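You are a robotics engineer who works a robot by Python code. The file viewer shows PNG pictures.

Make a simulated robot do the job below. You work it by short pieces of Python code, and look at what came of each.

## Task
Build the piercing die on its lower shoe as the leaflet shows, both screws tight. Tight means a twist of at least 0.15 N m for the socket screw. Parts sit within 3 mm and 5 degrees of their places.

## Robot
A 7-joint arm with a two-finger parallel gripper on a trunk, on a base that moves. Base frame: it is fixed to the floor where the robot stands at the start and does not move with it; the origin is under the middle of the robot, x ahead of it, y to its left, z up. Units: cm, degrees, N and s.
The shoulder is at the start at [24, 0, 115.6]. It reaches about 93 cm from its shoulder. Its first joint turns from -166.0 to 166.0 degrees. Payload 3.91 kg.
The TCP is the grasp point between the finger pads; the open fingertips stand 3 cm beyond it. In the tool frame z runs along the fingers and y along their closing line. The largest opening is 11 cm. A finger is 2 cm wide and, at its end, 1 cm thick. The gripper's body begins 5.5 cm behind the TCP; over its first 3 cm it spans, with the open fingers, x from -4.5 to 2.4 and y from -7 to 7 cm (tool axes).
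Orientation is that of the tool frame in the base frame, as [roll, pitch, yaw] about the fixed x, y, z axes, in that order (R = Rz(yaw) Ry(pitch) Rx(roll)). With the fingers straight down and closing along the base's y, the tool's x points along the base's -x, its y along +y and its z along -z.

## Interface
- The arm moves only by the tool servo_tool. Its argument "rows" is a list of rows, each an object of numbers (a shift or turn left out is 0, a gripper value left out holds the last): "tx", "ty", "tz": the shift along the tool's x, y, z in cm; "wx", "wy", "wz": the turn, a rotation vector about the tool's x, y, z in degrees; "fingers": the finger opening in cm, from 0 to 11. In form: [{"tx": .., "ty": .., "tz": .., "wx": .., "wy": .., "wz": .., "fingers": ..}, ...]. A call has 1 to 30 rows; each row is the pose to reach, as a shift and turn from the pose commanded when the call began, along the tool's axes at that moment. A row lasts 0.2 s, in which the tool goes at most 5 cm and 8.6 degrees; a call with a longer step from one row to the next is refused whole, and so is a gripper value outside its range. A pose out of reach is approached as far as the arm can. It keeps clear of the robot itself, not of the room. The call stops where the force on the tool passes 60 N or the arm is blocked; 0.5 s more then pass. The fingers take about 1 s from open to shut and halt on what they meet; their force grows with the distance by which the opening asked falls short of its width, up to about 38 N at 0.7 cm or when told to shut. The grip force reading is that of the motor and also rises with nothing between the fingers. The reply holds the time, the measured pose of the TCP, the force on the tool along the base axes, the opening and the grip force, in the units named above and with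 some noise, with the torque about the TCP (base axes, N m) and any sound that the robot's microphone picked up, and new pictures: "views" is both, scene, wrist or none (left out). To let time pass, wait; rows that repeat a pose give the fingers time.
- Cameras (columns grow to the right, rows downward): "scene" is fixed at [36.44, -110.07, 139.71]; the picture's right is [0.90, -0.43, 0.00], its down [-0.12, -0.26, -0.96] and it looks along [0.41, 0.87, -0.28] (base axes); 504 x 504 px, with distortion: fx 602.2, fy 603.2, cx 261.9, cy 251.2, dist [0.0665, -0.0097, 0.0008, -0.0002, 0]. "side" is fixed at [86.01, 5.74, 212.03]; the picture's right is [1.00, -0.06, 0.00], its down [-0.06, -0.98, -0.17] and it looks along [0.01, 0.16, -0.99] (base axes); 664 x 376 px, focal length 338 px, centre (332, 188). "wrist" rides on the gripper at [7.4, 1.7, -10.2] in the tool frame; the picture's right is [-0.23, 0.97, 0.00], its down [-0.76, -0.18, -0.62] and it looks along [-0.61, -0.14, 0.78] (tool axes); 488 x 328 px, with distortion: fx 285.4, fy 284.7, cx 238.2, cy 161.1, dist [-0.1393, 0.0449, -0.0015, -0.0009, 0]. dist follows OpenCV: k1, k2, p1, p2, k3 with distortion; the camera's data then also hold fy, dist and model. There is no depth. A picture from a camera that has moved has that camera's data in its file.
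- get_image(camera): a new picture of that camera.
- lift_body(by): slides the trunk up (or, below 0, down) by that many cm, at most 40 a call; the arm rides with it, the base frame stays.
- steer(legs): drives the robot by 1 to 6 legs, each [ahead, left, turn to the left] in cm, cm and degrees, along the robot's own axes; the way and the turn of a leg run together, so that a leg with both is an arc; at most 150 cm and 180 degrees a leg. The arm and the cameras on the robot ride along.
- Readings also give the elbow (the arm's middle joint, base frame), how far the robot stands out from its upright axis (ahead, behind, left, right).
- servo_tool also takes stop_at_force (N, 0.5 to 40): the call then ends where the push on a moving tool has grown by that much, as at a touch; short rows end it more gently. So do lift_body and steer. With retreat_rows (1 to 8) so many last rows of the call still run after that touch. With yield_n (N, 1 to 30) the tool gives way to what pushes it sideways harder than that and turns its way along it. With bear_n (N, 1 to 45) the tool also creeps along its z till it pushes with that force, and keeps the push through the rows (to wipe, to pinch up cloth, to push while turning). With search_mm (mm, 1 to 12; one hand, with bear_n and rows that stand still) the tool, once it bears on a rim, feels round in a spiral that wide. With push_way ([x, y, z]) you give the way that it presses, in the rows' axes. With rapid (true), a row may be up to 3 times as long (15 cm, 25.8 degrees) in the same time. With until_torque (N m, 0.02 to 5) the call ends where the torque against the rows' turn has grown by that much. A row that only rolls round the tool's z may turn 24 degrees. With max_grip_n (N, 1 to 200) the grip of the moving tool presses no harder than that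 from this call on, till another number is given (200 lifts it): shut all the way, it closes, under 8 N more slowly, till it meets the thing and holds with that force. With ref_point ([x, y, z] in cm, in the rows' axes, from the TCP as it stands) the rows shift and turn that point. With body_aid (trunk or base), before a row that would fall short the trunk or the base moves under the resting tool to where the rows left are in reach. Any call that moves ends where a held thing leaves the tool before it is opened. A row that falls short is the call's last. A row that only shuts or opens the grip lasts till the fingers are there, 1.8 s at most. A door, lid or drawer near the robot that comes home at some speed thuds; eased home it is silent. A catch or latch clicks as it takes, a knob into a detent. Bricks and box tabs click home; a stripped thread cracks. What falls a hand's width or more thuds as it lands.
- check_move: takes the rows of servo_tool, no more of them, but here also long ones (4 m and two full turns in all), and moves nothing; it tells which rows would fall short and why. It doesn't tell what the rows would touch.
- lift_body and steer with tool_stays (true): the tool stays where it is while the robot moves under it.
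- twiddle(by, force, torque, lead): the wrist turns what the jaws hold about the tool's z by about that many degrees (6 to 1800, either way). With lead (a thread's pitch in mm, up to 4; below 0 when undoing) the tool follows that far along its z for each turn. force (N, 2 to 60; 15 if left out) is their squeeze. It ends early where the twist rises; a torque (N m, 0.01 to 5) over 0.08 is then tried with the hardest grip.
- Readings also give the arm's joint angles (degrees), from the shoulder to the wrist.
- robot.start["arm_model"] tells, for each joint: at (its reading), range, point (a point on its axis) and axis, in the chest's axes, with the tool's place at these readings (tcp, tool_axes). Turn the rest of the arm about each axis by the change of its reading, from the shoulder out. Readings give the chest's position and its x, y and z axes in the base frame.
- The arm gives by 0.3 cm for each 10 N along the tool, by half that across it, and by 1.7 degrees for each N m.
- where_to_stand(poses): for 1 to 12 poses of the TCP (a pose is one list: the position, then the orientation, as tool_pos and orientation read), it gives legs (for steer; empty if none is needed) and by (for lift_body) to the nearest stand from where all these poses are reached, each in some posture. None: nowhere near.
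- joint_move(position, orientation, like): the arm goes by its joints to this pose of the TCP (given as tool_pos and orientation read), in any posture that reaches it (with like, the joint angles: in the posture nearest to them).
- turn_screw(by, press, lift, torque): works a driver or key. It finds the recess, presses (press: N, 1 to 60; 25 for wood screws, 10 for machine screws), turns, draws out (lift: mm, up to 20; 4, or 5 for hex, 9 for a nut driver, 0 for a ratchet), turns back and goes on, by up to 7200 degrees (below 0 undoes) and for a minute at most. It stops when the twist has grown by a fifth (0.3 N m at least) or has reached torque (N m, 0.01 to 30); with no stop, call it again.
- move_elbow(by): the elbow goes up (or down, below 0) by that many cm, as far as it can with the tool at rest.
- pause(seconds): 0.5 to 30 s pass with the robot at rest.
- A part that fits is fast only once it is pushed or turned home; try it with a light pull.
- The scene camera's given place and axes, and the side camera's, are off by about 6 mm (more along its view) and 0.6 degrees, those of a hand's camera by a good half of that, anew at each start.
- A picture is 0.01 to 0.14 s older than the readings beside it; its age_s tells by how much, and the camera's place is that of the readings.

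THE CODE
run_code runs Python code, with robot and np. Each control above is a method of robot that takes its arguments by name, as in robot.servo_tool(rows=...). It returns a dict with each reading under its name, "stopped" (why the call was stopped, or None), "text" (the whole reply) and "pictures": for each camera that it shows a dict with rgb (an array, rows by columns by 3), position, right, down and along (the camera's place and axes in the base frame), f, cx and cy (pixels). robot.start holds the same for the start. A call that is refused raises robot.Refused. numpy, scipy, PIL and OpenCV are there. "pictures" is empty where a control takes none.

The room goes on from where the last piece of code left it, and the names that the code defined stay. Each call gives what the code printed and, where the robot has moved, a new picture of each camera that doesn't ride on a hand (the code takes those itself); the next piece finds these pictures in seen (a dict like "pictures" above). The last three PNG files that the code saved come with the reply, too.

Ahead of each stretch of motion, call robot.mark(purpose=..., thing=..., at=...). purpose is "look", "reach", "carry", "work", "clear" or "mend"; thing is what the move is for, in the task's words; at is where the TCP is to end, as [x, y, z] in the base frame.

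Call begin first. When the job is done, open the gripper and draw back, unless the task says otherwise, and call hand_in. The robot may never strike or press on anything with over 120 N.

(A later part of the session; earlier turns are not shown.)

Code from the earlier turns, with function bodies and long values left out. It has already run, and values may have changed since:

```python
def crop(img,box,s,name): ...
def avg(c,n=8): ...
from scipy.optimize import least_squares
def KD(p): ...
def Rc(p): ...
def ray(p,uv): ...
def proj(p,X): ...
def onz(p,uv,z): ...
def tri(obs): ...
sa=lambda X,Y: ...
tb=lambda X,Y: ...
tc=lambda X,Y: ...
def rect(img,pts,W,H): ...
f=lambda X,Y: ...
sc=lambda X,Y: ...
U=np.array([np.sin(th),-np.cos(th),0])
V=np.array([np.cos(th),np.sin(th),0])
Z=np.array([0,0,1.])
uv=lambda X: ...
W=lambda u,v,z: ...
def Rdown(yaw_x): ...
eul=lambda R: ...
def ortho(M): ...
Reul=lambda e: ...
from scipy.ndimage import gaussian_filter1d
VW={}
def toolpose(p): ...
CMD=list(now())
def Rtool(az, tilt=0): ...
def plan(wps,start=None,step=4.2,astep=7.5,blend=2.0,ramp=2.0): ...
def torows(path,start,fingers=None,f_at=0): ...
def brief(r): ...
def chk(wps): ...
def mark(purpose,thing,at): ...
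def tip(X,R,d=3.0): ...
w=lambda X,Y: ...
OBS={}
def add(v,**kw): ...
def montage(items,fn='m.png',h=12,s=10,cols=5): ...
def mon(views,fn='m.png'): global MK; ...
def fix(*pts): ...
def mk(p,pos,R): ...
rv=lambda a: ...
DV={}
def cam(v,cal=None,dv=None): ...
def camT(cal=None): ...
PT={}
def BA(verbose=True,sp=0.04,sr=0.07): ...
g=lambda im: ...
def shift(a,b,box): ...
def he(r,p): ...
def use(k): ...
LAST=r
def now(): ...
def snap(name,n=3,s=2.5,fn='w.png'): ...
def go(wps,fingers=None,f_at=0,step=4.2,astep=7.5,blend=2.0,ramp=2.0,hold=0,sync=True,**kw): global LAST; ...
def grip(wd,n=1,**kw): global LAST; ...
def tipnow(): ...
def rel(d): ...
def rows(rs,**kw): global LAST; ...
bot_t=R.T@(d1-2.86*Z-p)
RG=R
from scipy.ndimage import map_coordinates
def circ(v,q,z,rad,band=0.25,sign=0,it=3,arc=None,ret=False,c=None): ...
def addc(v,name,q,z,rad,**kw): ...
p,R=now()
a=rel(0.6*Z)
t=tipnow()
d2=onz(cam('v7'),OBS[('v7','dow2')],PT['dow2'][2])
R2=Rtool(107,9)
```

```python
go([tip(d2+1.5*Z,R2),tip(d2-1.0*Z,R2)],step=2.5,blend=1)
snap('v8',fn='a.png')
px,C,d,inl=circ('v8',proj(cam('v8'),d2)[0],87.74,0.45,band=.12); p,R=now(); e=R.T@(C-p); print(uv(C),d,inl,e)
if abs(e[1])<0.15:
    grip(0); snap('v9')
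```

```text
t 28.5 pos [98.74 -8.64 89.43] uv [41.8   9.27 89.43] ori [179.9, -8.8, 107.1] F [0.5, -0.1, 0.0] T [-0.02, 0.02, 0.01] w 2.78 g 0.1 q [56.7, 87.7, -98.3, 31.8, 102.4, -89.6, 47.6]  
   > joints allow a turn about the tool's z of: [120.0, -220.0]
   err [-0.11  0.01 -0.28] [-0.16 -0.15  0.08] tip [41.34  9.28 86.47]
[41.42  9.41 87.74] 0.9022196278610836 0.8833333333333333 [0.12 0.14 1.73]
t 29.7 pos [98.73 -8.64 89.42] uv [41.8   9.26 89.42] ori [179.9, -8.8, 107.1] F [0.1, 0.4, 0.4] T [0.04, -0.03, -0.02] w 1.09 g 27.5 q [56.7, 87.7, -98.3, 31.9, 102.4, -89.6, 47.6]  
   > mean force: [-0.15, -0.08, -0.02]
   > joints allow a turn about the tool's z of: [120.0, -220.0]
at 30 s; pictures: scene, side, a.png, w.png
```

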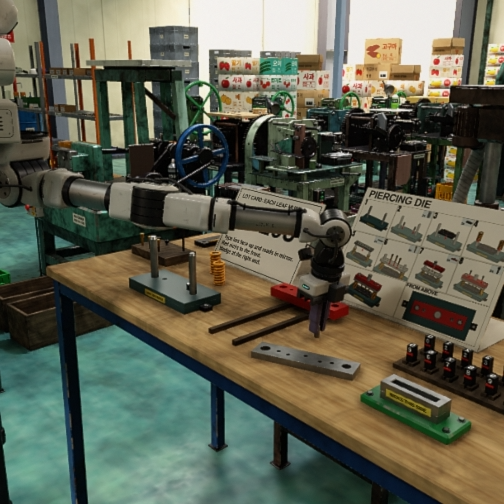

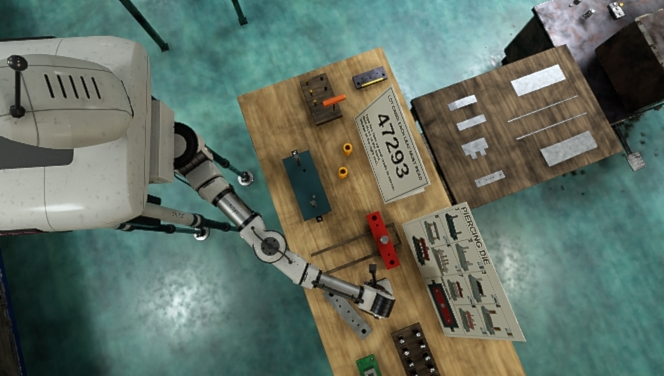

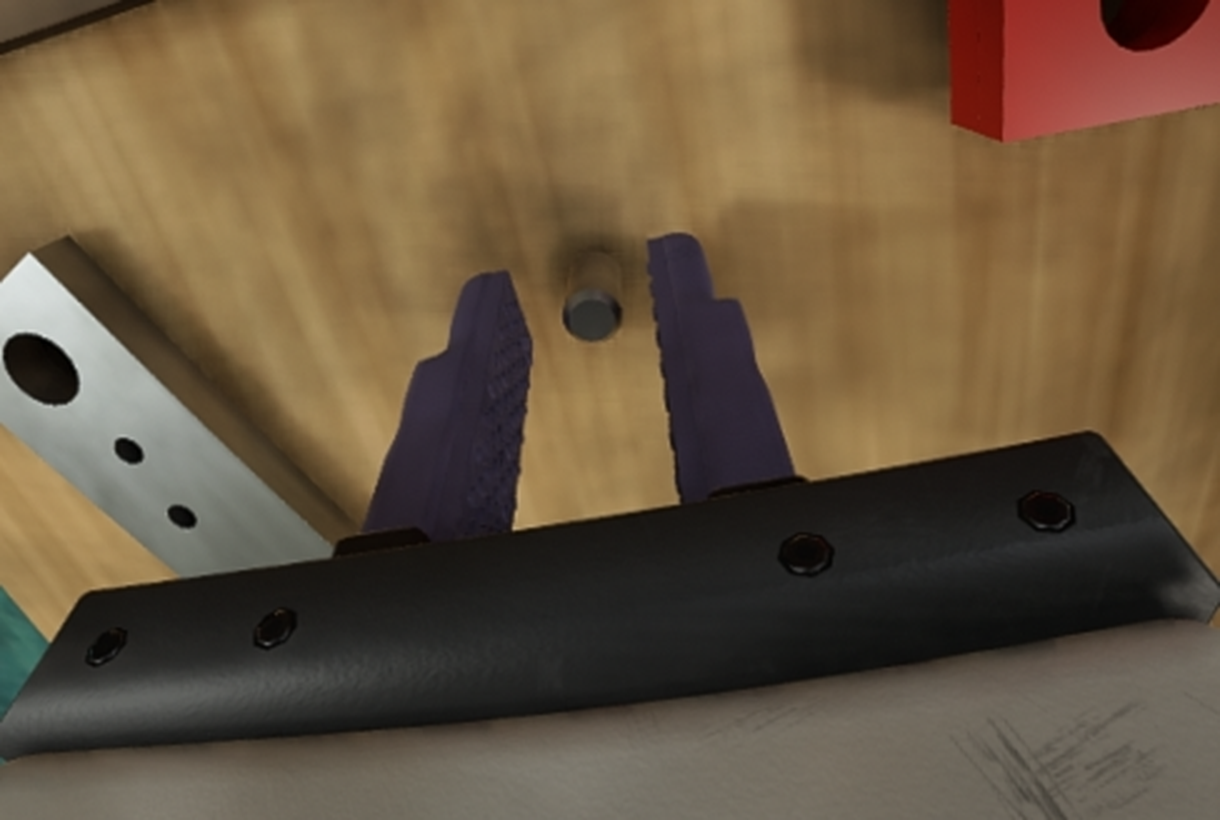

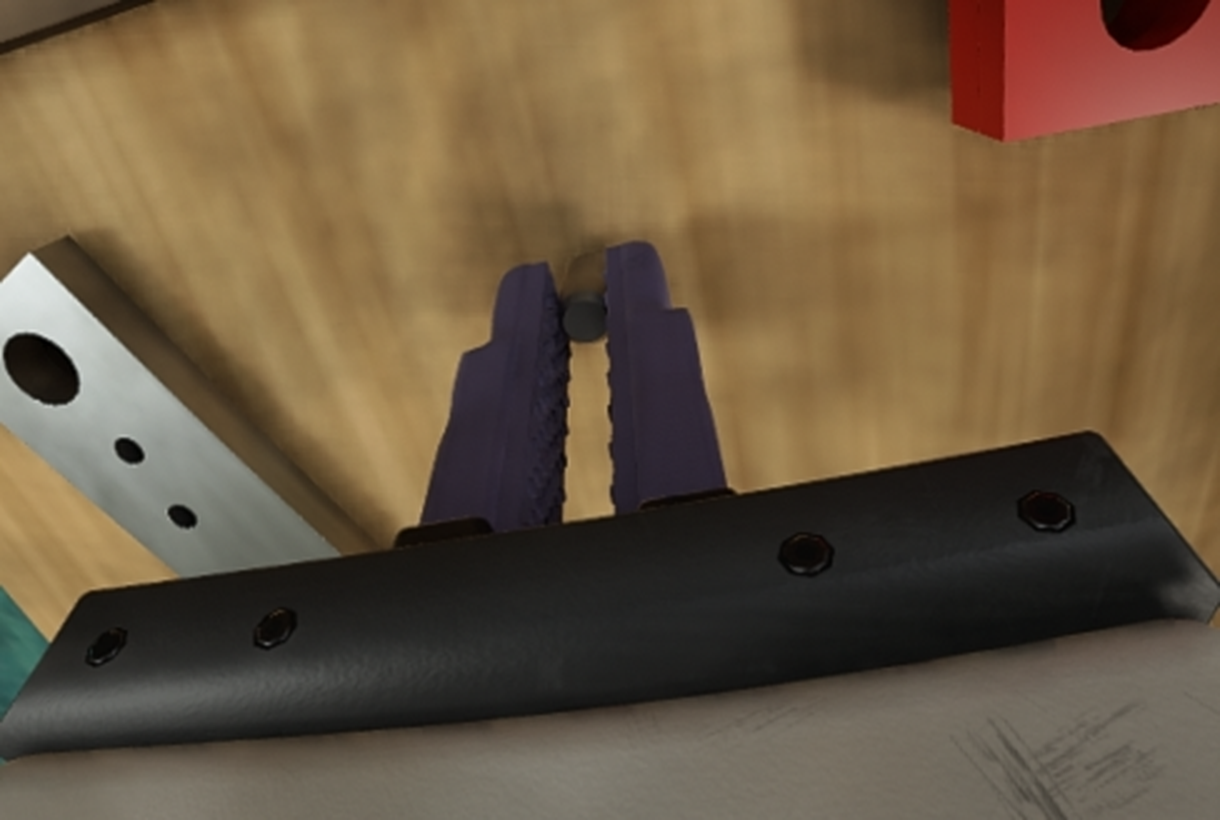

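```python
px,C,d,inl=circ('v9',w(584,321),87.74,0.45,band=.08); p,R=now(); top_t=R.T@(C-p); top_t[1]=0; bot_t=top_t+R.T@(-2.86*Z); print(R.T@(C-p),d,inl); RG=R
addc('v8','grH1',(41,369),86.43,1.0,sign=1); addc('v8','grS1',(128,451),86.43,0.4,sign=1); addc('v8','grP1',(181,516),86.43,0.4,sign=1)
mark('carry','dowel pin',PT['holeL']-1.3*Z-RG@bot_t)
go([tip(W(41.3,9.3,90.5),RG),tip(W(34,8.7,95),RG),tip(W(5,6.2,95.5),RG),(PT['holeL']+4*Z-RG@bot_t,RG)],blend=3)
snap('v10')
```

```text
[0.13 0.01 1.72] 0.8960987986577946 0.9833333333333333
v8 grH1 moved [0.06 0.46] [40.14 -4.4  86.43] dia 2.011 inl 1.00
v8 grS1 moved [0.29 0.07] [42.8  -3.36 86.43] dia 0.802 inl 1.00
v8 grP1 moved [0.41 0.31] [45.06 -3.02 86.43] dia 0.810 inl 1.00
t 33.2 pos [78.07 33.82 96.59] uv [-4.89  2.16 96.59] ori [179.9, -9.0, 107.1] F [0.0, 0.5, -0.6] T [-0.03, 0.0, -0.02] w 1.09 g 27.3 q [75.2, 103.7, -92.6, 136.6, 104.5, -72.2, 131.6]  
   > joints allow a turn about the tool's z of: [40.0, -300.0]
   err [ 0.19 -0.15  0.34] [ 0.19  0.06 -0.  ] tip [-5.36  2.17 93.63]
at 33 s; pictures: scene, side, w.png
```

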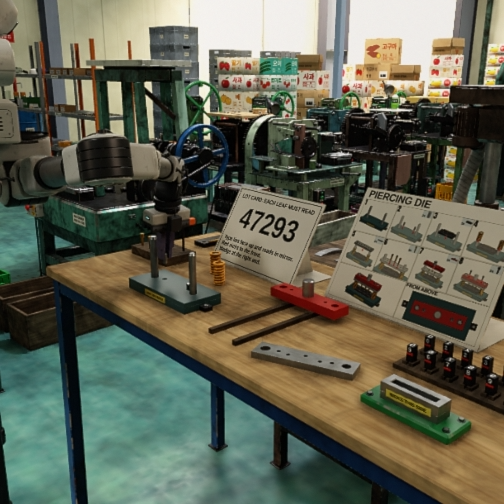

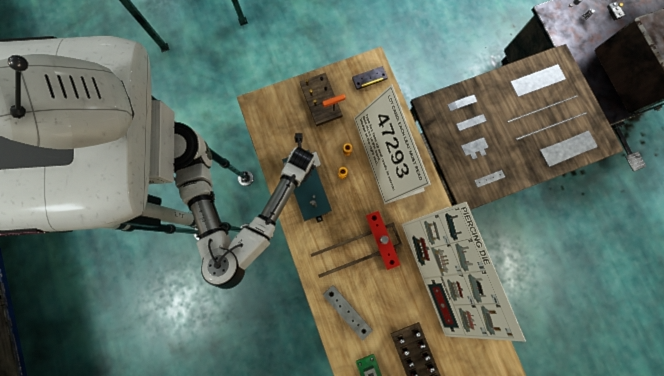

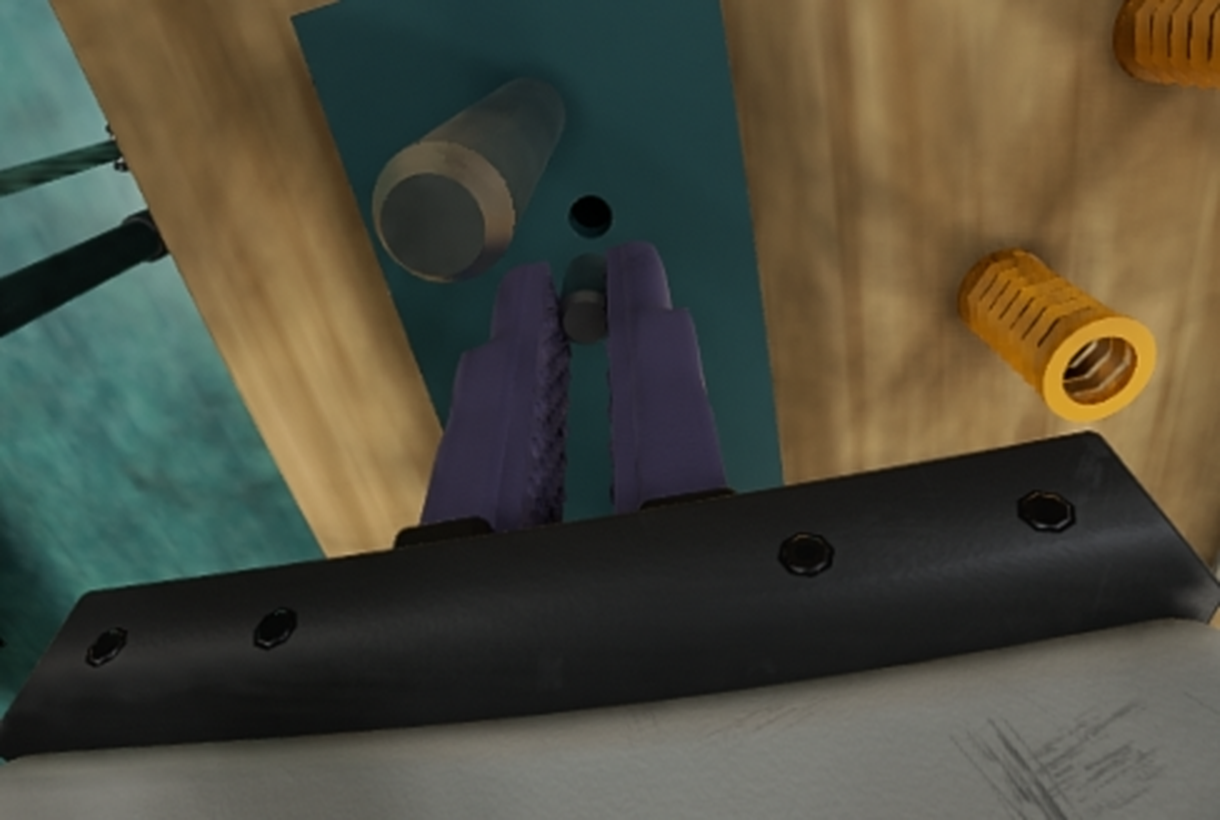

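```python
addc('v10','holeL',(590,216),87.71,0.6,sign=1,band=.12); addc('v10','postLtop',(431,224),98.7,0.7,band=.08); addc('v10','spr2',(1099,368),90.8,1.45,band=.15)
add('v10',shoe_FL=(290,16))
BA(False,0.04,0.06); print(DV)
for n in ['dow2','holeR','holeL','postRtop','postLtop','spr2','grH1','grS1','grP1','grmid']: print(n,uv(PT[n]))
H=onz(cam('v10'),OBS[('v10','holeL')],PT['holeL'][2]); print(uv(H))
if np.linalg.norm(H-PT['holeL'])<0.15:
    go([(H+2.5*Z-RG@bot_t,RG),(H+0.4*Z-RG@bot_t,RG)],step=1.5,blend=1)
    p,R=now(); print('bottom',uv(p+R@bot_t)); snap('v11')
    px,C,d,inl=circ('v11',proj(cam('v11'),PT['postLtop'])[0],PT['postLtop'][2],0.7,band=.15); print(uv(C),d,inl)
```

```text
v10 holeL moved [0.27 0.53] [-5.51  2.04 87.71] dia 1.228 inl 1.00
v10 postLtop moved [0.67 0.88] [-8.59  1.07 98.7 ] dia 1.392 inl 1.00
v10 spr2 moved [0.14 1.15] [ 0.74 15.26 90.8 ] dia 3.234 inl 1.00
  res ('S0', 'shoe_FL') [-0.51 -0.49]
  res ('T0', 'postLtop') [-0.29 -0.7 ]
  res ('v0', 'shoe_FL') [-0.18 -0.7 ]
fing [-0.12  0.12  0.1   0.26 -0.01 -0.25  0.14 -0.57 -0.14 -0.01  0.3   0.03 -0.37  0.1 ] [-0.04  0.06 -0.02]
cost 35.64258828457283 133 {'he': array([-0.03,  0.07, -0.01,  0.22,  0.23,  0.07]), 'S': array([ 0.19, -0.84, -0.48,  0.07,  0.22, -0.39]), 'T': array([0.34, 0.08, 0.26, 0.12, 0.14, 0.26])} sd [0.04 0.02 0.07 0.1  0.07 0.07]
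{'v0': array([-0.03,  0.  , -0.01,  0.  ,  0.03, -0.02]), 'v1': array([ 0.03, -0.01,  0.01,  0.02,  0.01, -0.01]), 'v2': array([ 0.05,  0.04,  0.02,  0.02, -0.02, -0.01]), 'v3': array([-0.04,  0.02,  0.  ,  0.  ,  0.01, -0.01]), 'v5': array([-0.02, -0.01, -0.02, -0.01,  0.01, -0.01]), 'v7': array([ 0.04, -0.03, -0.01, -0.01, -0.02,  0.01]), 'v10': array([ 0.01, -0.02, -0.03, -0.  , -0.01,  0.01]), 'v8': array([-0.03,  0.01,  0.03, -0.  ,  0.02, -0.01])}
dow2 [41.42  9.41 87.71]
holeR [ 5.27  1.97 87.71]
holeL [-5.49  2.05 87.71]
postRtop [ 8.33  0.93 98.04]
postLtop [-8.55  1.04 98.59]
spr2 [ 0.72 15.22 90.87]
grH1 [40.15 -4.54 86.36]
grS1 [42.85 -3.56 86.3 ]
grP1 [45.14 -3.2  86.31]
grmid [47.85 -1.04 86.36]
[-5.5   2.05 87.71]
t 34.7 pos [78.   34.04 92.57] uv [-5.12  2.16 92.57] ori [179.9, -9.0, 107.1] F [0.5, 0.4, 0.5] T [-0.01, 0.0, 0.03] w 1.09 g 27.6 q [73.6, 101.7, -99.1, 136.7, 98.3, -69.0, 132.9]  
   > joints allow a turn about the tool's z of: [40.0, -300.0]
   err [ 0.11  0.04 -0.08] [ 0.19  0.06 -0.  ] tip [-5.59  2.17 89.61]
bottom [-5.53  2.16 88.03]
[-8.67  1.21 98.59] 1.382130249968293 0.9666666666666667
at 35 s; pictures: scene, side, w.png
```

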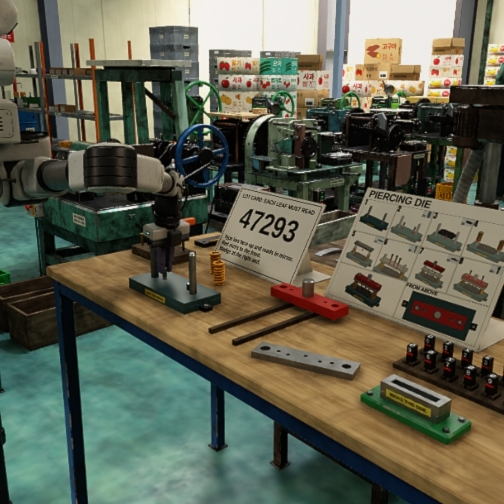

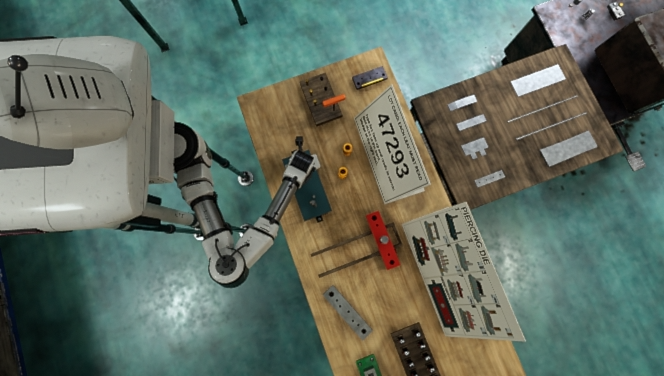

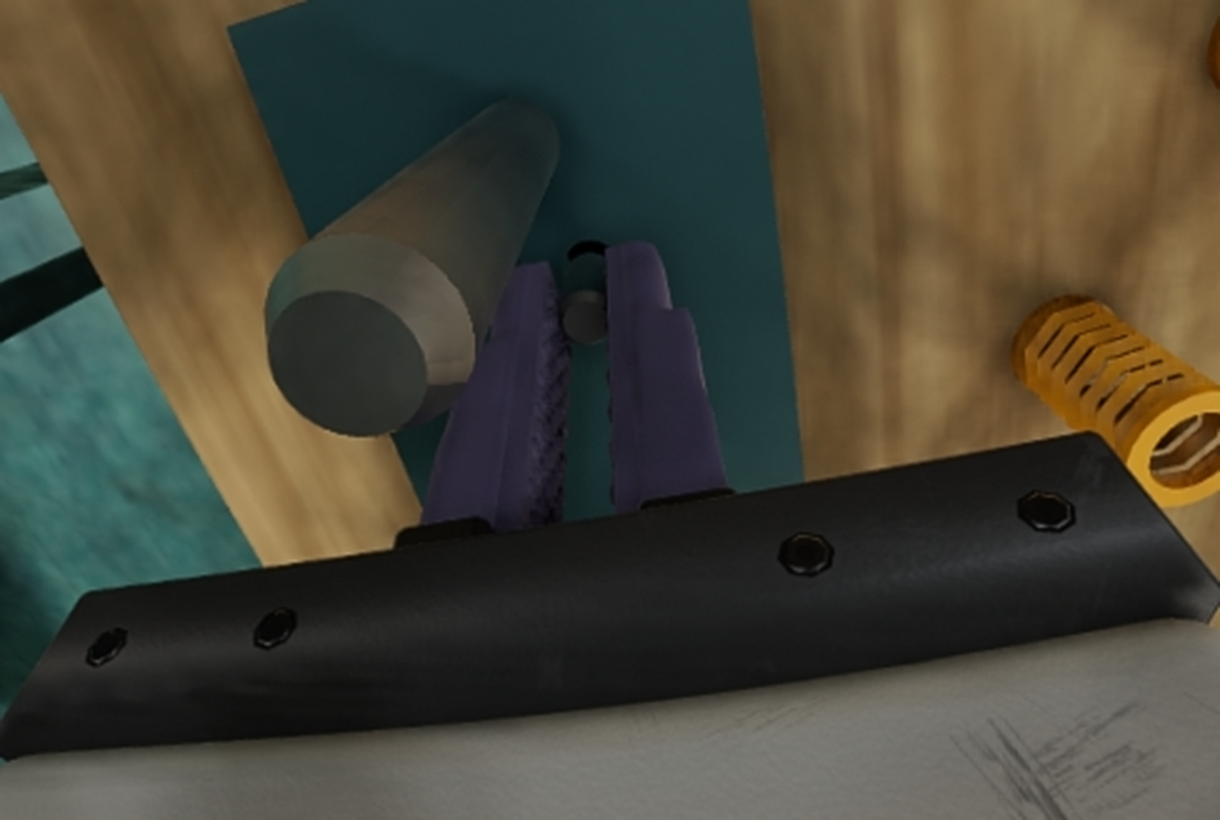

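```python
go([(H-1.9*Z-RG@bot_t,RG)],step=0.25,blend=0.01,ramp=0,stop_at_force=10,sync=False)
p,R=now(); print('bottom',uv(p+R@bot_t)); snap('v12')
```

```text
t 37.1 pos [77.9  34.01 91.12] uv [-5.12  2.06 91.12] ori [179.9, -9.0, 107.1] F [-0.3, 0.3, 0.5] T [-0.03, -0.01, -0.03] w 1.09 g 27.4 q [73.0, 100.3, -101.6, 136.5, 95.5, -68.2, 133.5] STOP stopped in row 10: the force on the tool changed by as much as was asked; the commanded pose now lies on the row's line, as far along as the tool got
   > joints allow a turn about the tool's z of: [40.0, -300.0]
   > stopped in row 10: the force on the tool changed by as much as was asked; the commanded pose now lies on the row's line, as far along as the tool got
   err [0.01 0.01 0.77] [ 0.19  0.06 -0.  ] tip [-5.59  2.06 88.16]
bottom [-5.53  2.06 86.58]
at 37 s; pictures: scene, side, w.png
```

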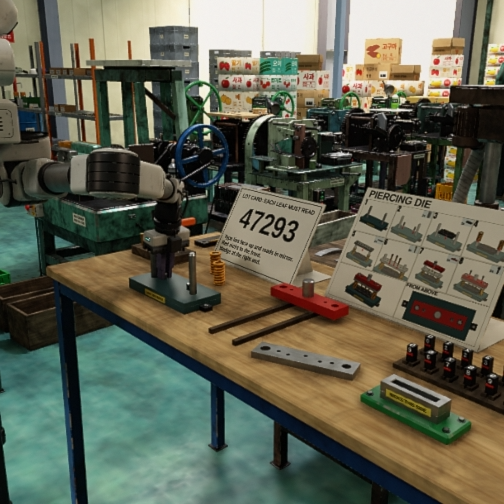

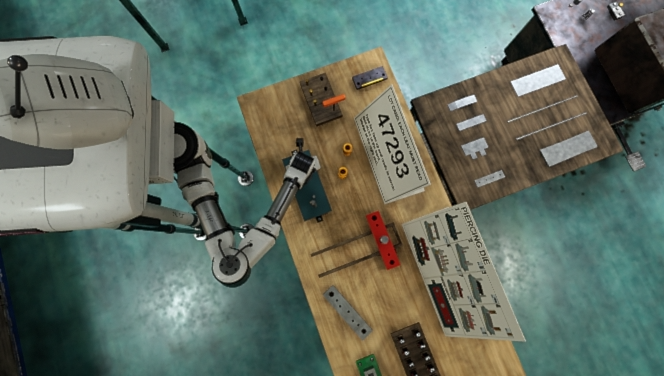

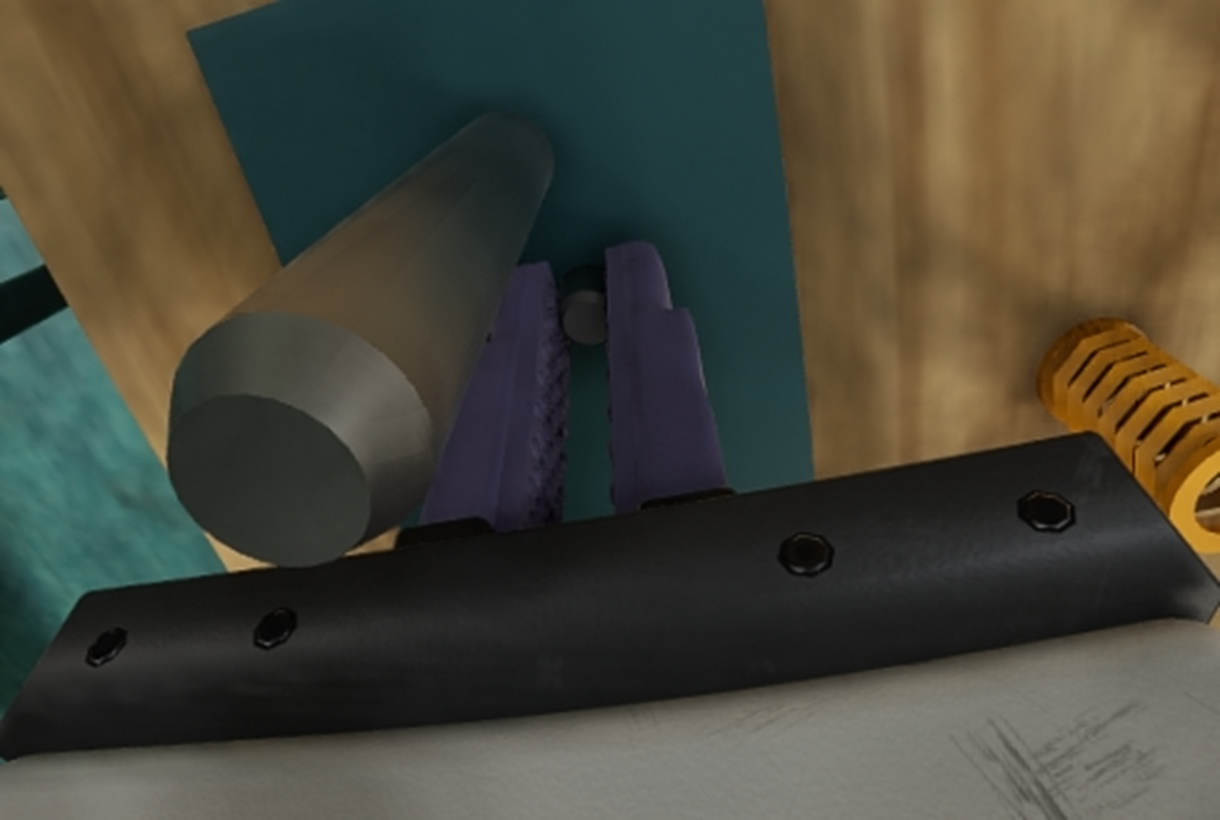

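```python
mark('clear','dowel pin',now()[0]+12*Z)
grip(2.6)
R3=Rtool(197.3); t=tipnow()
wp=[tip(t+7*Z+0.3*U,RG),tip(t+13*Z+0.5*U+1.5*V,RG),tip(W(-15,10,103.5),Rtool(145,5)),tip(W(-30,23,102.5),Rtool(187,0)),tip(W(-32.2,31,99.5),R3),tip(W(-32.2,36.3,93.5),R3)]
CMD[:]=now(); chk(wp+[tip(W(-32.2,39.7,85.1),R3)])
mark('reach','die plate',W(-32.2,39.7,88.1))
go(wp,blend=3,fingers=8,f_at=8)
snap('v13')
s=avg('scene',4); crop(s['rgb'],(120,220,240,320),8,'a.png')
```

```text
t 38.0 pos [77.76 34.06 90.98] uv [-5.21  1.94 90.98] ori [179.9, -9.0, 107.1] F [-0.9, 0.1, 0.4] T [0.0, 0.0, -0.01] w 2.57 g 0.0 q [72.9, 100.2, -101.7, 136.3, 95.4, -68.2, 133.4]  
   > mean force: [-0.44, 0.49, 1.16]
   > joints allow a turn about the tool's z of: [40.0, -300.0]
every row is in reach
t 42.4 pos [102.55  69.87  96.5 ] uv [-32.03  36.25  96.5 ] ori [-179.6, -0.3, -162.8] F [0.1, -1.0, 0.4] T [0.03, 0.0, 0.02] w 8.03 g 0.1 q [-4.0, 94.7, -95.7, 55.9, 97.1, -88.4, 42.4]  
   > joints allow a turn about the tool's z of: [130.0, -210.0]
   err [ 0.01 -0.18 -0.  ] [-0.47  0.17 -0.1 ] tip [-32.01  36.24  93.5 ]
at 42 s; pictures: scene, side, w.png, a.png
```

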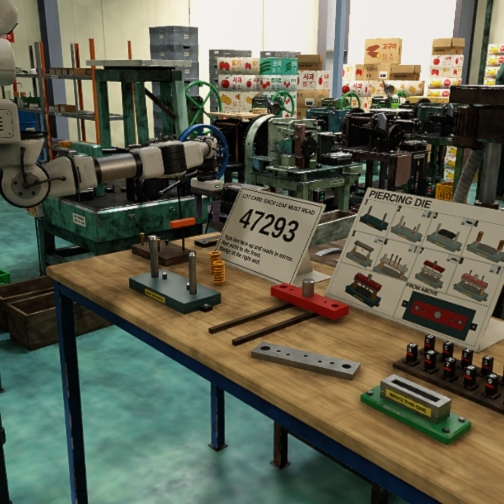

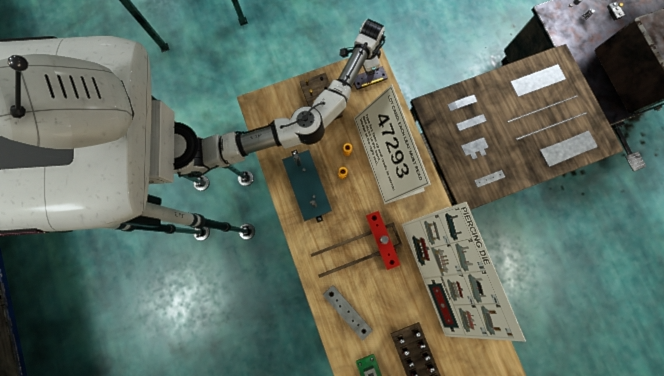

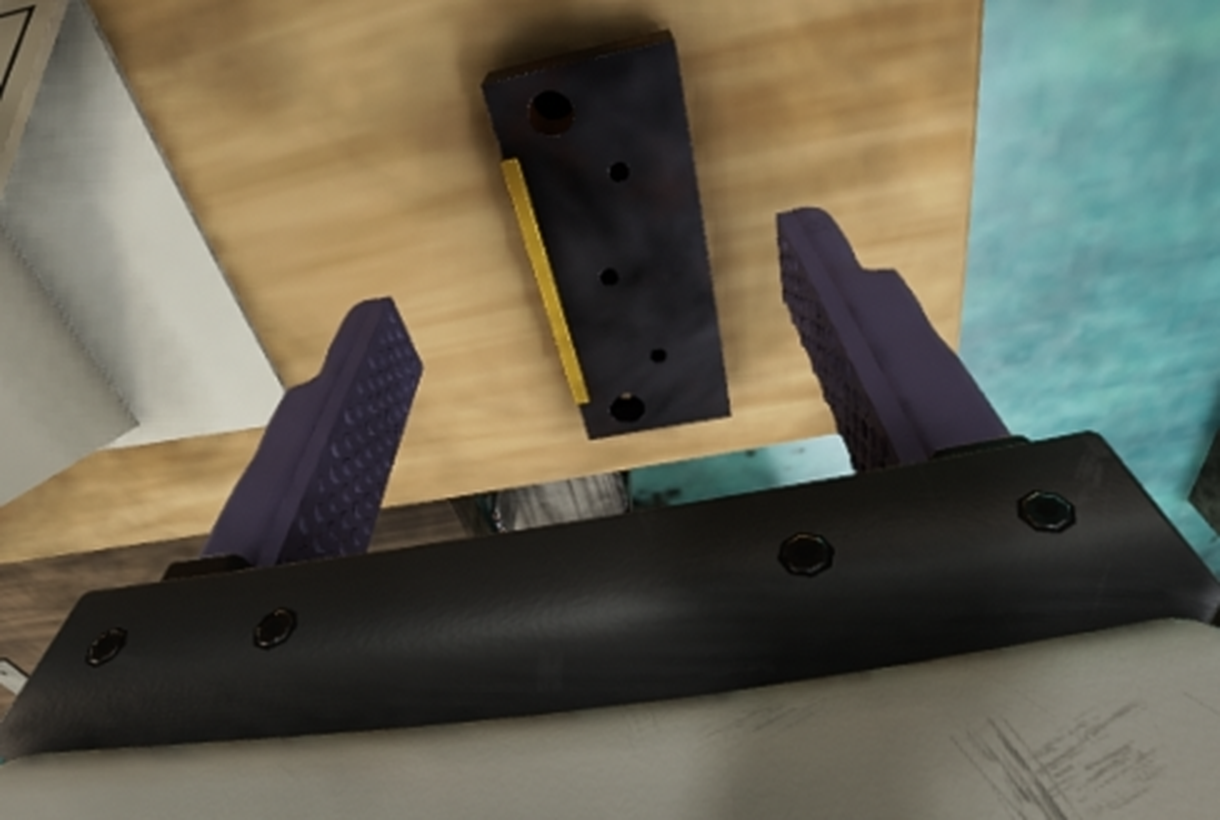

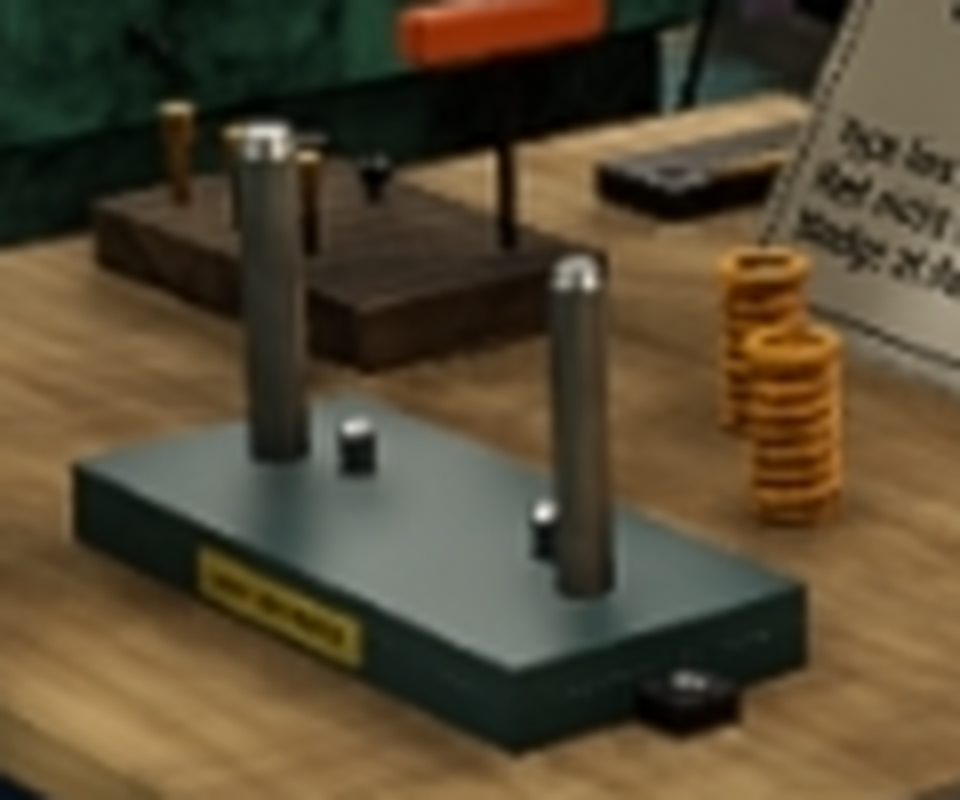

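```python
def bright(v,box,s,fn,gm=0.55):
    crop((255*(VW[v]['rgb']/255.)**gm).astype(np.uint8),box,s,fn)
bright('v13',(170,0,320,190),6,'a.png')
zd=86.33
addc('v13','dieH',(551,113),zd,0.65,band=.1); addc('v13','dieH2',(627,408),zd,0.65,band=.12,sign=1)
addc('v13','dieP1',(619,172),zd,0.33,band=.15,sign=1); addc('v13','dieP2',(609,277),zd,0.33,band=.15,sign=1); addc('v13','dieP3',(657,355),zd,0.33,band=.15,sign=1)
for q in [(483,86),(675,42),(731,415),(590,439)]: print(uv(onz(cam('v13'),w(*q),zd)))
print(np.linalg.norm(PT['holeL']-PT['holeR']))
mon(['v13'])
```

```text
v13 dieH moved [0.16 0.2 ] [-31.35  34.23  86.33] dia 1.235 inl 1.00
v13 dieH2 moved [0.25 0.45] [-31.26  45.11  86.33] dia 1.271 inl 0.98
v13 dieP1 moved [0.15 0.11] [-32.84  36.35  86.33] dia 0.579 inl 0.98
v13 dieP2 moved [0.18 0.15] [-31.79  39.68  86.33] dia 0.587 inl 1.00
v13 dieP3 moved [0.58 0.42] [-32.78  43.04  86.33] dia 0.554 inl 1.00
[-29.71  33.05  86.33]
[-35.06  33.12  86.33]
[-34.94  46.25  86.33]
[-29.58  46.22  86.33]
10.76174817792849
at 42 s; pictures: a.png, m.png
```

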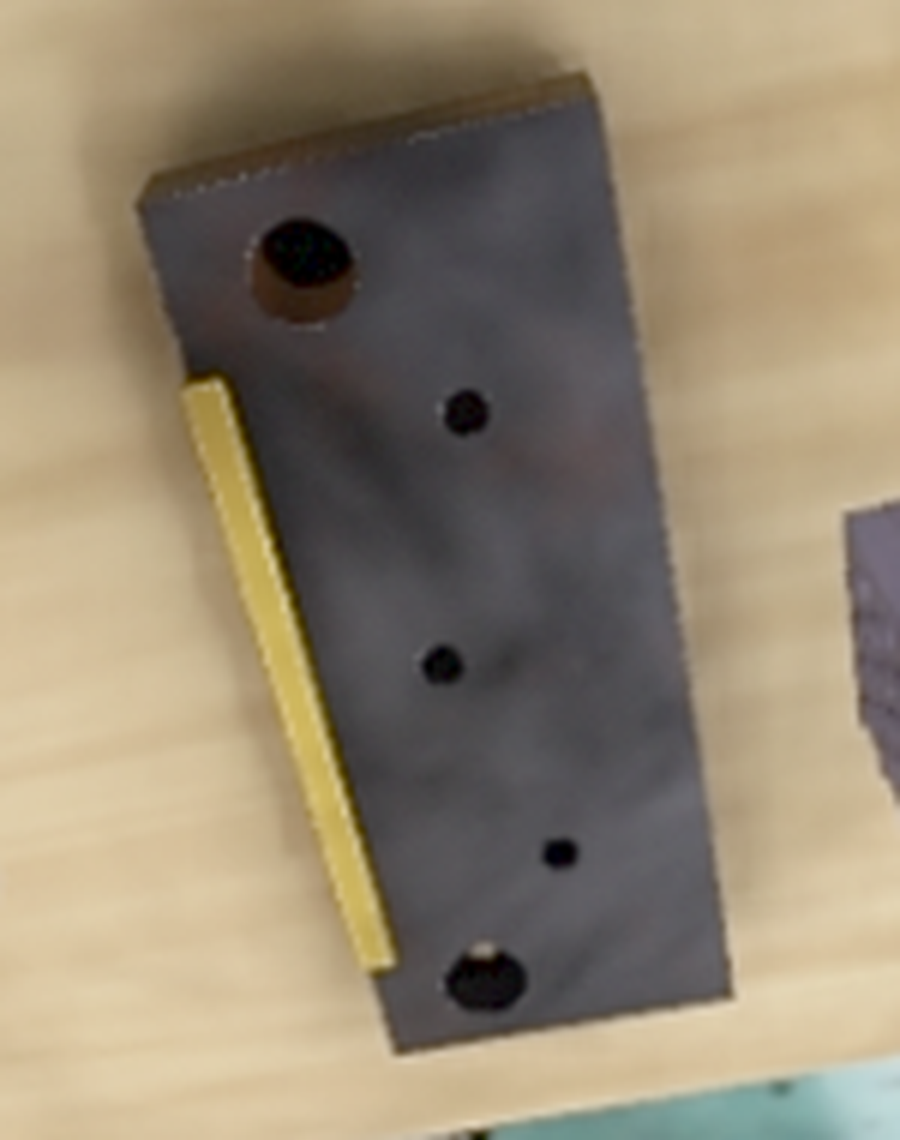

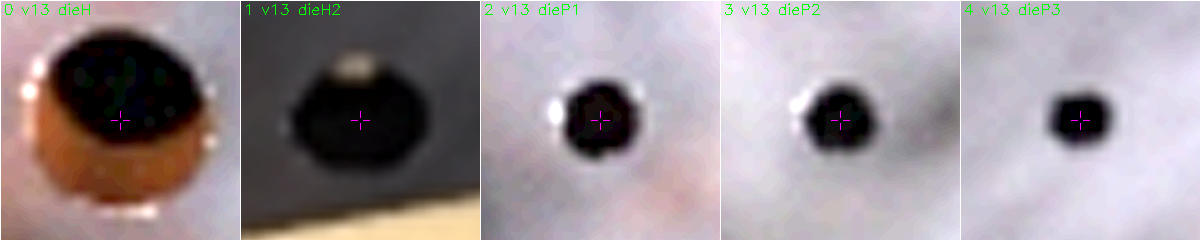

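```python
R3=Rtool(196.8); C3=W(-32.32,39.62,0)
go([tip(C3+89.5*Z,R3),tip(C3+85.35*Z,R3)],step=2.5,blend=2,fingers=7)
snap('v14')
for n in ['dieP1','dieP2','dieP3']:
    X=onz(cam('v13'),OBS[('v13',n)],86.4); q=proj(cam('v14'),X)[0]; print(n,q)
    if 5<q[1]<200:
        px,C,d,inl=circ('v14',q,86.4,0.29,band=.25,sign=1); p,R=now(); print(uv(X),uv(C),d,inl,R.T@(C-p))
```

```text
t 44.2 pos [105.87  71.38  88.39] uv [-32.48  39.87  88.39] ori [-179.9, 0.3, -163.2] F [-0.5, -0.1, 0.1] T [0.01, -0.01, 0.04] w 6.92 g 0.1 q [-12.8, 86.5, -97.5, 37.1, 93.6, -82.4, 33.2]  
   > joints allow a turn about the tool's z of: [140.0, -200.0]
   err [0.19 0.23 0.04] [-0.01 -0.32 -0.  ] tip [-32.47  39.89  85.39]
dieP1 [222.39  57.71]
[-32.84  36.32  86.4 ] [-32.94  36.43  86.4 ] 0.6022292400350878 1.0 [3.46 0.43 1.97]
dieP2 [219.96 126.44]
[-31.8   39.64  86.4 ] [-31.88  39.79  86.4 ] 0.6018794601961795 1.0 [ 0.09 -0.59  1.99]
dieP3 [252.98 172.21]
[-32.78  43.    86.4 ] [-32.87  43.16  86.4 ] 0.5881522065954753 0.9833333333333333 [-3.27  0.42  2.01]
at 44 s; pictures: scene, side, w.png
```

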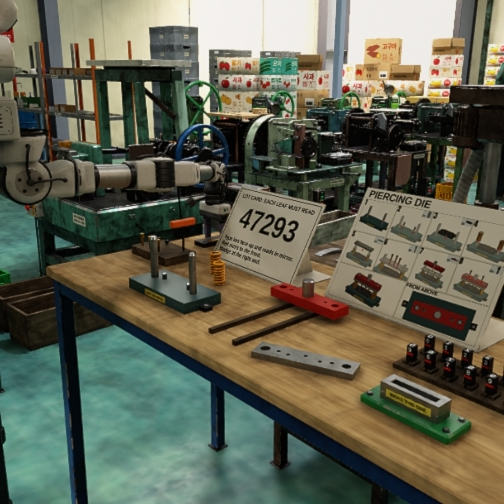

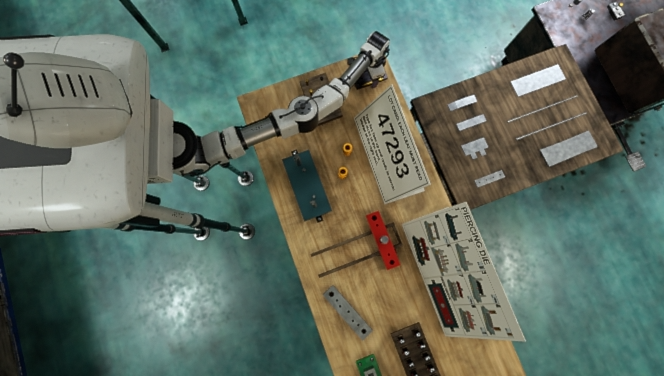

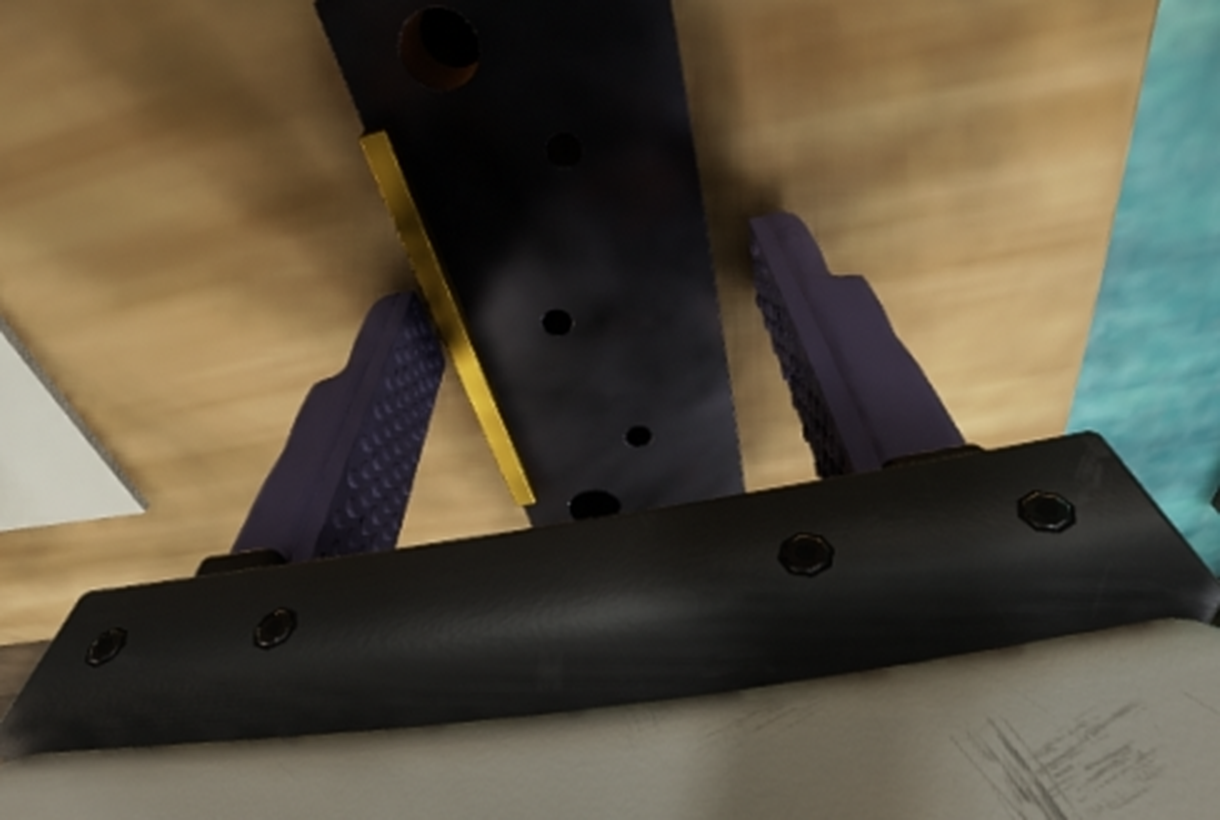

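```python
grip(0,max_grip_n=200); snap('v15',fn=None); pg,Rg=now()
def inhand(v,items,z):
    out={}; p,R=VW[v]['tp'],VW[v]['tR']
    for n,q,rad,kw in items:
        px,C,d,inl=circ(v,q,z,rad,**kw); out[n]=R.T@(C-p); print(n,px,out[n],'%.3f %.2f'%(d,inl))
    return out
IT=[('P1',w(563,150),.3,dict(sign=1)),('P2',w(557,322),.3,dict(sign=1)),('P3',w(638,436),.3,dict(sign=1))]
IH=inhand('v15',IT,pg[2]-1.99)
RD=rv([0,0,90])@Rg
mark('carry','die plate',W(-0.1,1,91.2))
if 5<LAST['width']<5.6:
    t=tipnow()
    go([tip(t+5*Z,Rg),tip(W(-31,34,99.5),rv([0,0,8])@Rg),tip(W(-24,23,102),rv([0,0,35])@Rg),tip(W(-12,15.5,100),rv([0,0,65])@Rg),tip(W(-1.5,11.5,96.5),rv([0,0,88])@Rg),tip(W(0,7.5,95),RD)],blend=3,step=3.8)
    snap('v16')
```

```text
t 45.4 pos [105.89  71.35  88.4 ] uv [-32.45  39.88  88.4 ] ori [-180.0, 0.2, -163.2] F [-1.8, -0.3, 0.8] T [-0.18, -0.14, 0.03] w 5.4 g 38.2 q [-13.0, 86.4, -97.4, 36.7, 93.7, -82.6, 32.9]  
   > mean force: [-0.2, -0.08, -0.01]
   > joints allow a turn about the tool's z of: [140.0, -200.0]
P1 [226.52  59.17] [3.46 0.49 1.98] 0.589 1.00
P2 [223.58 128.14] [ 0.1  -0.53  1.99] 0.600 1.00
P3 [256.13 173.8 ] [-3.27  0.48  2.  ] 0.589 1.00
t 49.6 pos [84.73 30.69 97.88] uv [ 0.08  7.59 97.88] ori [-179.9, 0.4, -73.1] F [1.2, -0.8, -9.8] T [0.04, 0.01, 0.01] w 5.4 g 37.8 q [69.2, 90.9, -86.0, 125.9, 93.2, -92.4, -50.0]  
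   > joints allow a turn about the tool's z of: [220.0, -120.0]
   err [ 0.11 -0.04 -0.12] [ 0.22 -0.04  0.1 ] tip [ 0.06  7.59 94.88]
at 50 s; pictures: scene, side, w.png
```

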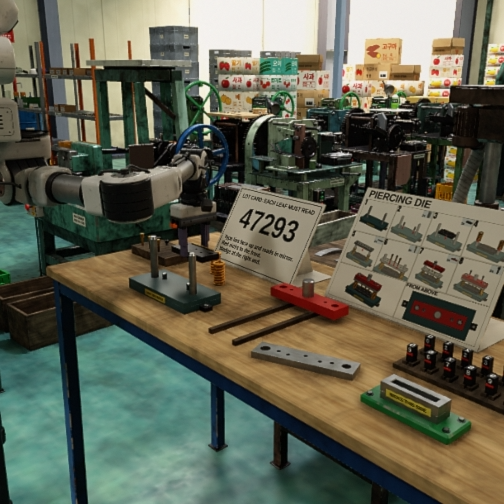

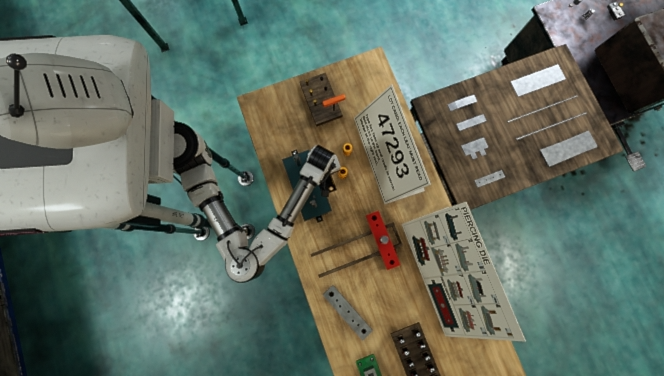

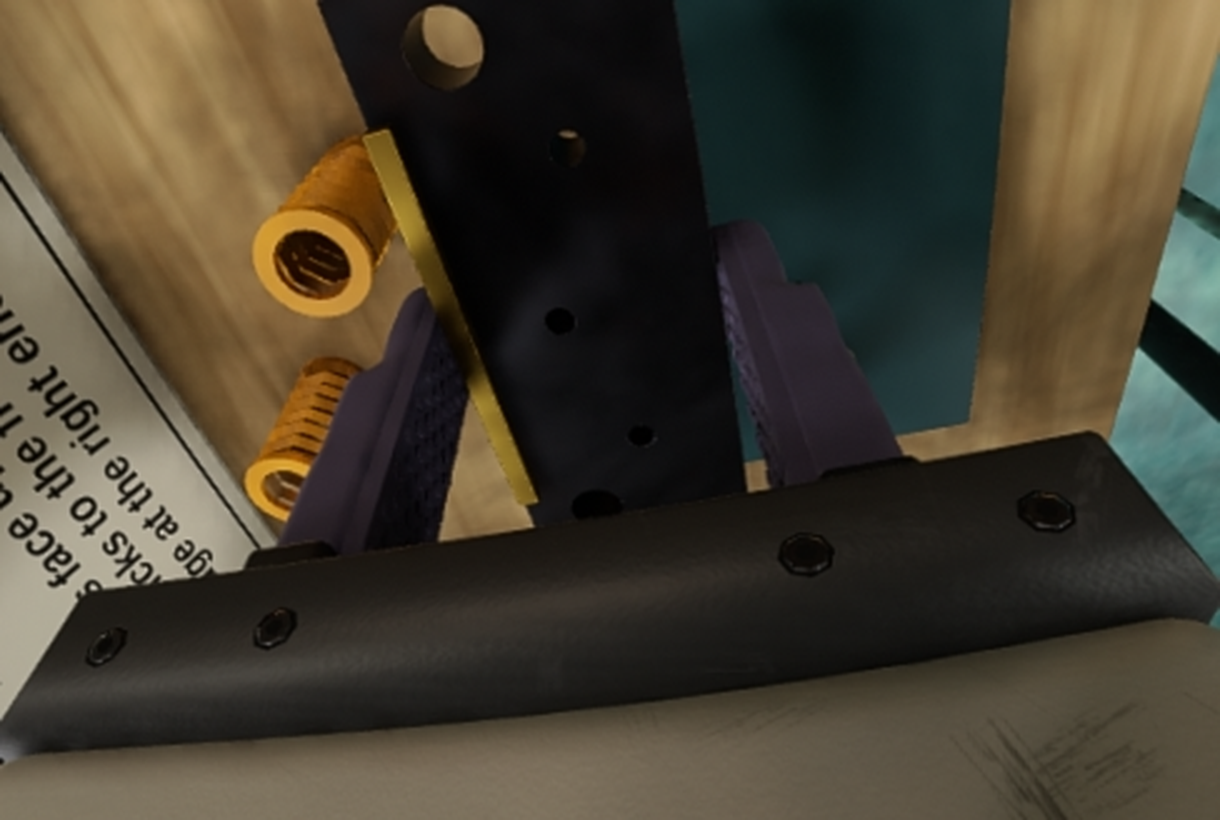

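```python
def edge(v,A,B,band=0.4,n=40,c=None,sign=0):
    c=c or cam(v); img=VW[v]['rgb'].astype(float); A=np.array(A);B=np.array(B); d=(B-A)/np.linalg.norm(B-A); nn=np.cross(Z,d); ts=[];os_=[]
    for t in np.linspace(0,1,n):
        os=np.linspace(-band,band,161); px=proj(c,A+(B-A)*t+np.outer(os,nn))
        if px.min()<1 or px[:,0].max()>486 or px[:,1].max()>326: continue
        pr=np.stack([map_coordinates(img[...,k],[px[:,1],px[:,0]],order=1) for k in range(3)],1)
        gr=gaussian_filter1d(pr,0.6/np.linalg.norm(px[1]-px[0]),axis=0,order=1,mode='nearest'); m=np.linalg.norm(gr,axis=1) if sign==0 else sign*gr.sum(1)
        ts.append(t); os_.append(os[np.argmax(m)])
    ts=np.array(ts);os_=np.array(os_)
    s=least_squares(lambda x:x[0]*(1-ts)+x[1]*ts-os_,[np.median(os_)]*2,loss='cauchy',f_scale=0.02)
    A2=A+s.x[0]*nn;B2=B+s.x[1]*nn; e=uv(B2)-uv(A2)
    print(v,'edge',uv(A2),uv(B2),'ang %.2f inl %.2f n %d'%(np.degrees(np.arctan2(e[1],e[0])),np.mean(abs(s.fun)<.04),len(ts))); return A2,B2
zs=87.71
edge('v1',W(-11,-4.4,zs),W(11,-4.53,zs),band=.2); edge('v1',W(-11,6.45,zs),W(10,6.3,zs)); edge('v5',W(-11,-4.4,zs),W(8,-4.5,zs)); edge('v10',W(-11,6.45,zs),W(3,6.3,zs))
edge('v16',W(-12,-4.4,zs),W(5,-4.5,zs)); edge('v16',W(-12.55,-4.1,zs),W(-12.55,-1.8,zs)); edge('v1',W(-12.55,-4.1,zs),W(-12.55,-.8,zs)); edge('v11',W(-12.55,-4.1,zs),W(-12.55,-2.8,zs),band=.25)
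px,C,d,inl=circ('v16',w(312,262),PT['spr2'][2],1.6,band=.15); print(uv(C),d,inl,uv(PT['spr2']))
p,R=now(); IH=inhand('v16',IT+[('H',w(443,48),.62,dict(band=.08))],p[2]-1.99)
print(uv(PT['shoe_FL']))
```

```text
v1 edge [-11.    -4.41  87.71] [11.   -4.53 87.71] ang -0.32 inl 1.00 n 11
v1 edge [-11.     6.52  87.71] [10.    6.37 87.71] ang -0.42 inl 0.85 n 40
v5 edge [-11.    -4.38  87.71] [ 8.   -4.48 87.71] ang -0.28 inl 1.00 n 37
v10 edge [-11.     6.55  87.71] [ 3.    6.47 87.71] ang -0.33 inl 1.00 n 37
v16 edge [-12.    -4.49  87.71] [ 5.   -4.58 87.71] ang -0.32 inl 0.94 n 33
v16 edge [-12.84  -4.1   87.71] [-12.82  -1.8   87.71] ang 89.51 inl 1.00 n 40
v1 edge [-12.59  -4.1   87.71] [-12.56  -0.8   87.71] ang 89.44 inl 0.90 n 40
v11 edge [-12.63  -4.1   87.71] [-12.62  -2.8   87.71] ang 89.52 inl 1.00 n 30
[ 0.54 15.24 90.87] 3.280921034489765 1.0 [ 0.72 15.22 90.87]
P1 [225.21  59.59] [3.46 0.43 1.97] 0.499 0.88
P2 [223.44 127.98] [ 0.11 -0.53  1.99] 0.602 1.00
P3 [255.85 173.78] [-3.27  0.47  2.01] 0.578 1.00
H [176.84  18.86] [ 5.56 -1.03  1.95] 1.288 1.00
[-12.59  -4.35  87.71]
at 50 s; pictures: none, as the robot has not moved
```

```python
RD=rv([0,0,0.15])@RD
print(eul(RD))
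go([(W(-0.41,3.5,96.3),RD),(W(-0.41,0.96,94.6),RD),(W(-0.41,0.96,93.2),RD)],step=2,blend=1)
snap('v17'); bright('v17',(140,0,220,60),10,'a.png')
s=avg('scene',4); crop(s['rgb'],(130,190,240,320),8,'b.png')
```

```text
[np.float64(180.0), np.float64(0.2000000000000003), np.float64(-73.05000000000003)]
t 51.4 pos [78.23 29.28 93.1 ] uv [-0.5   0.96 93.1 ] ori [-179.8, 0.2, -73.1] F [-0.1, -0.6, -8.4] T [0.01, 0.02, 0.02] w 5.4 g 37.7 q [78.9, 88.0, -92.7, 137.5, 86.8, -89.3, -48.1]  
   > joints allow a turn about the tool's z of: [220.0, -120.0]
   err [-0.02  0.09 -0.1 ] [ 0.06 -0.19 -0.05] tip [-0.51  0.97 90.1 ]
at 51 s; pictures: scene, side, w.png, a.png, b.png
```

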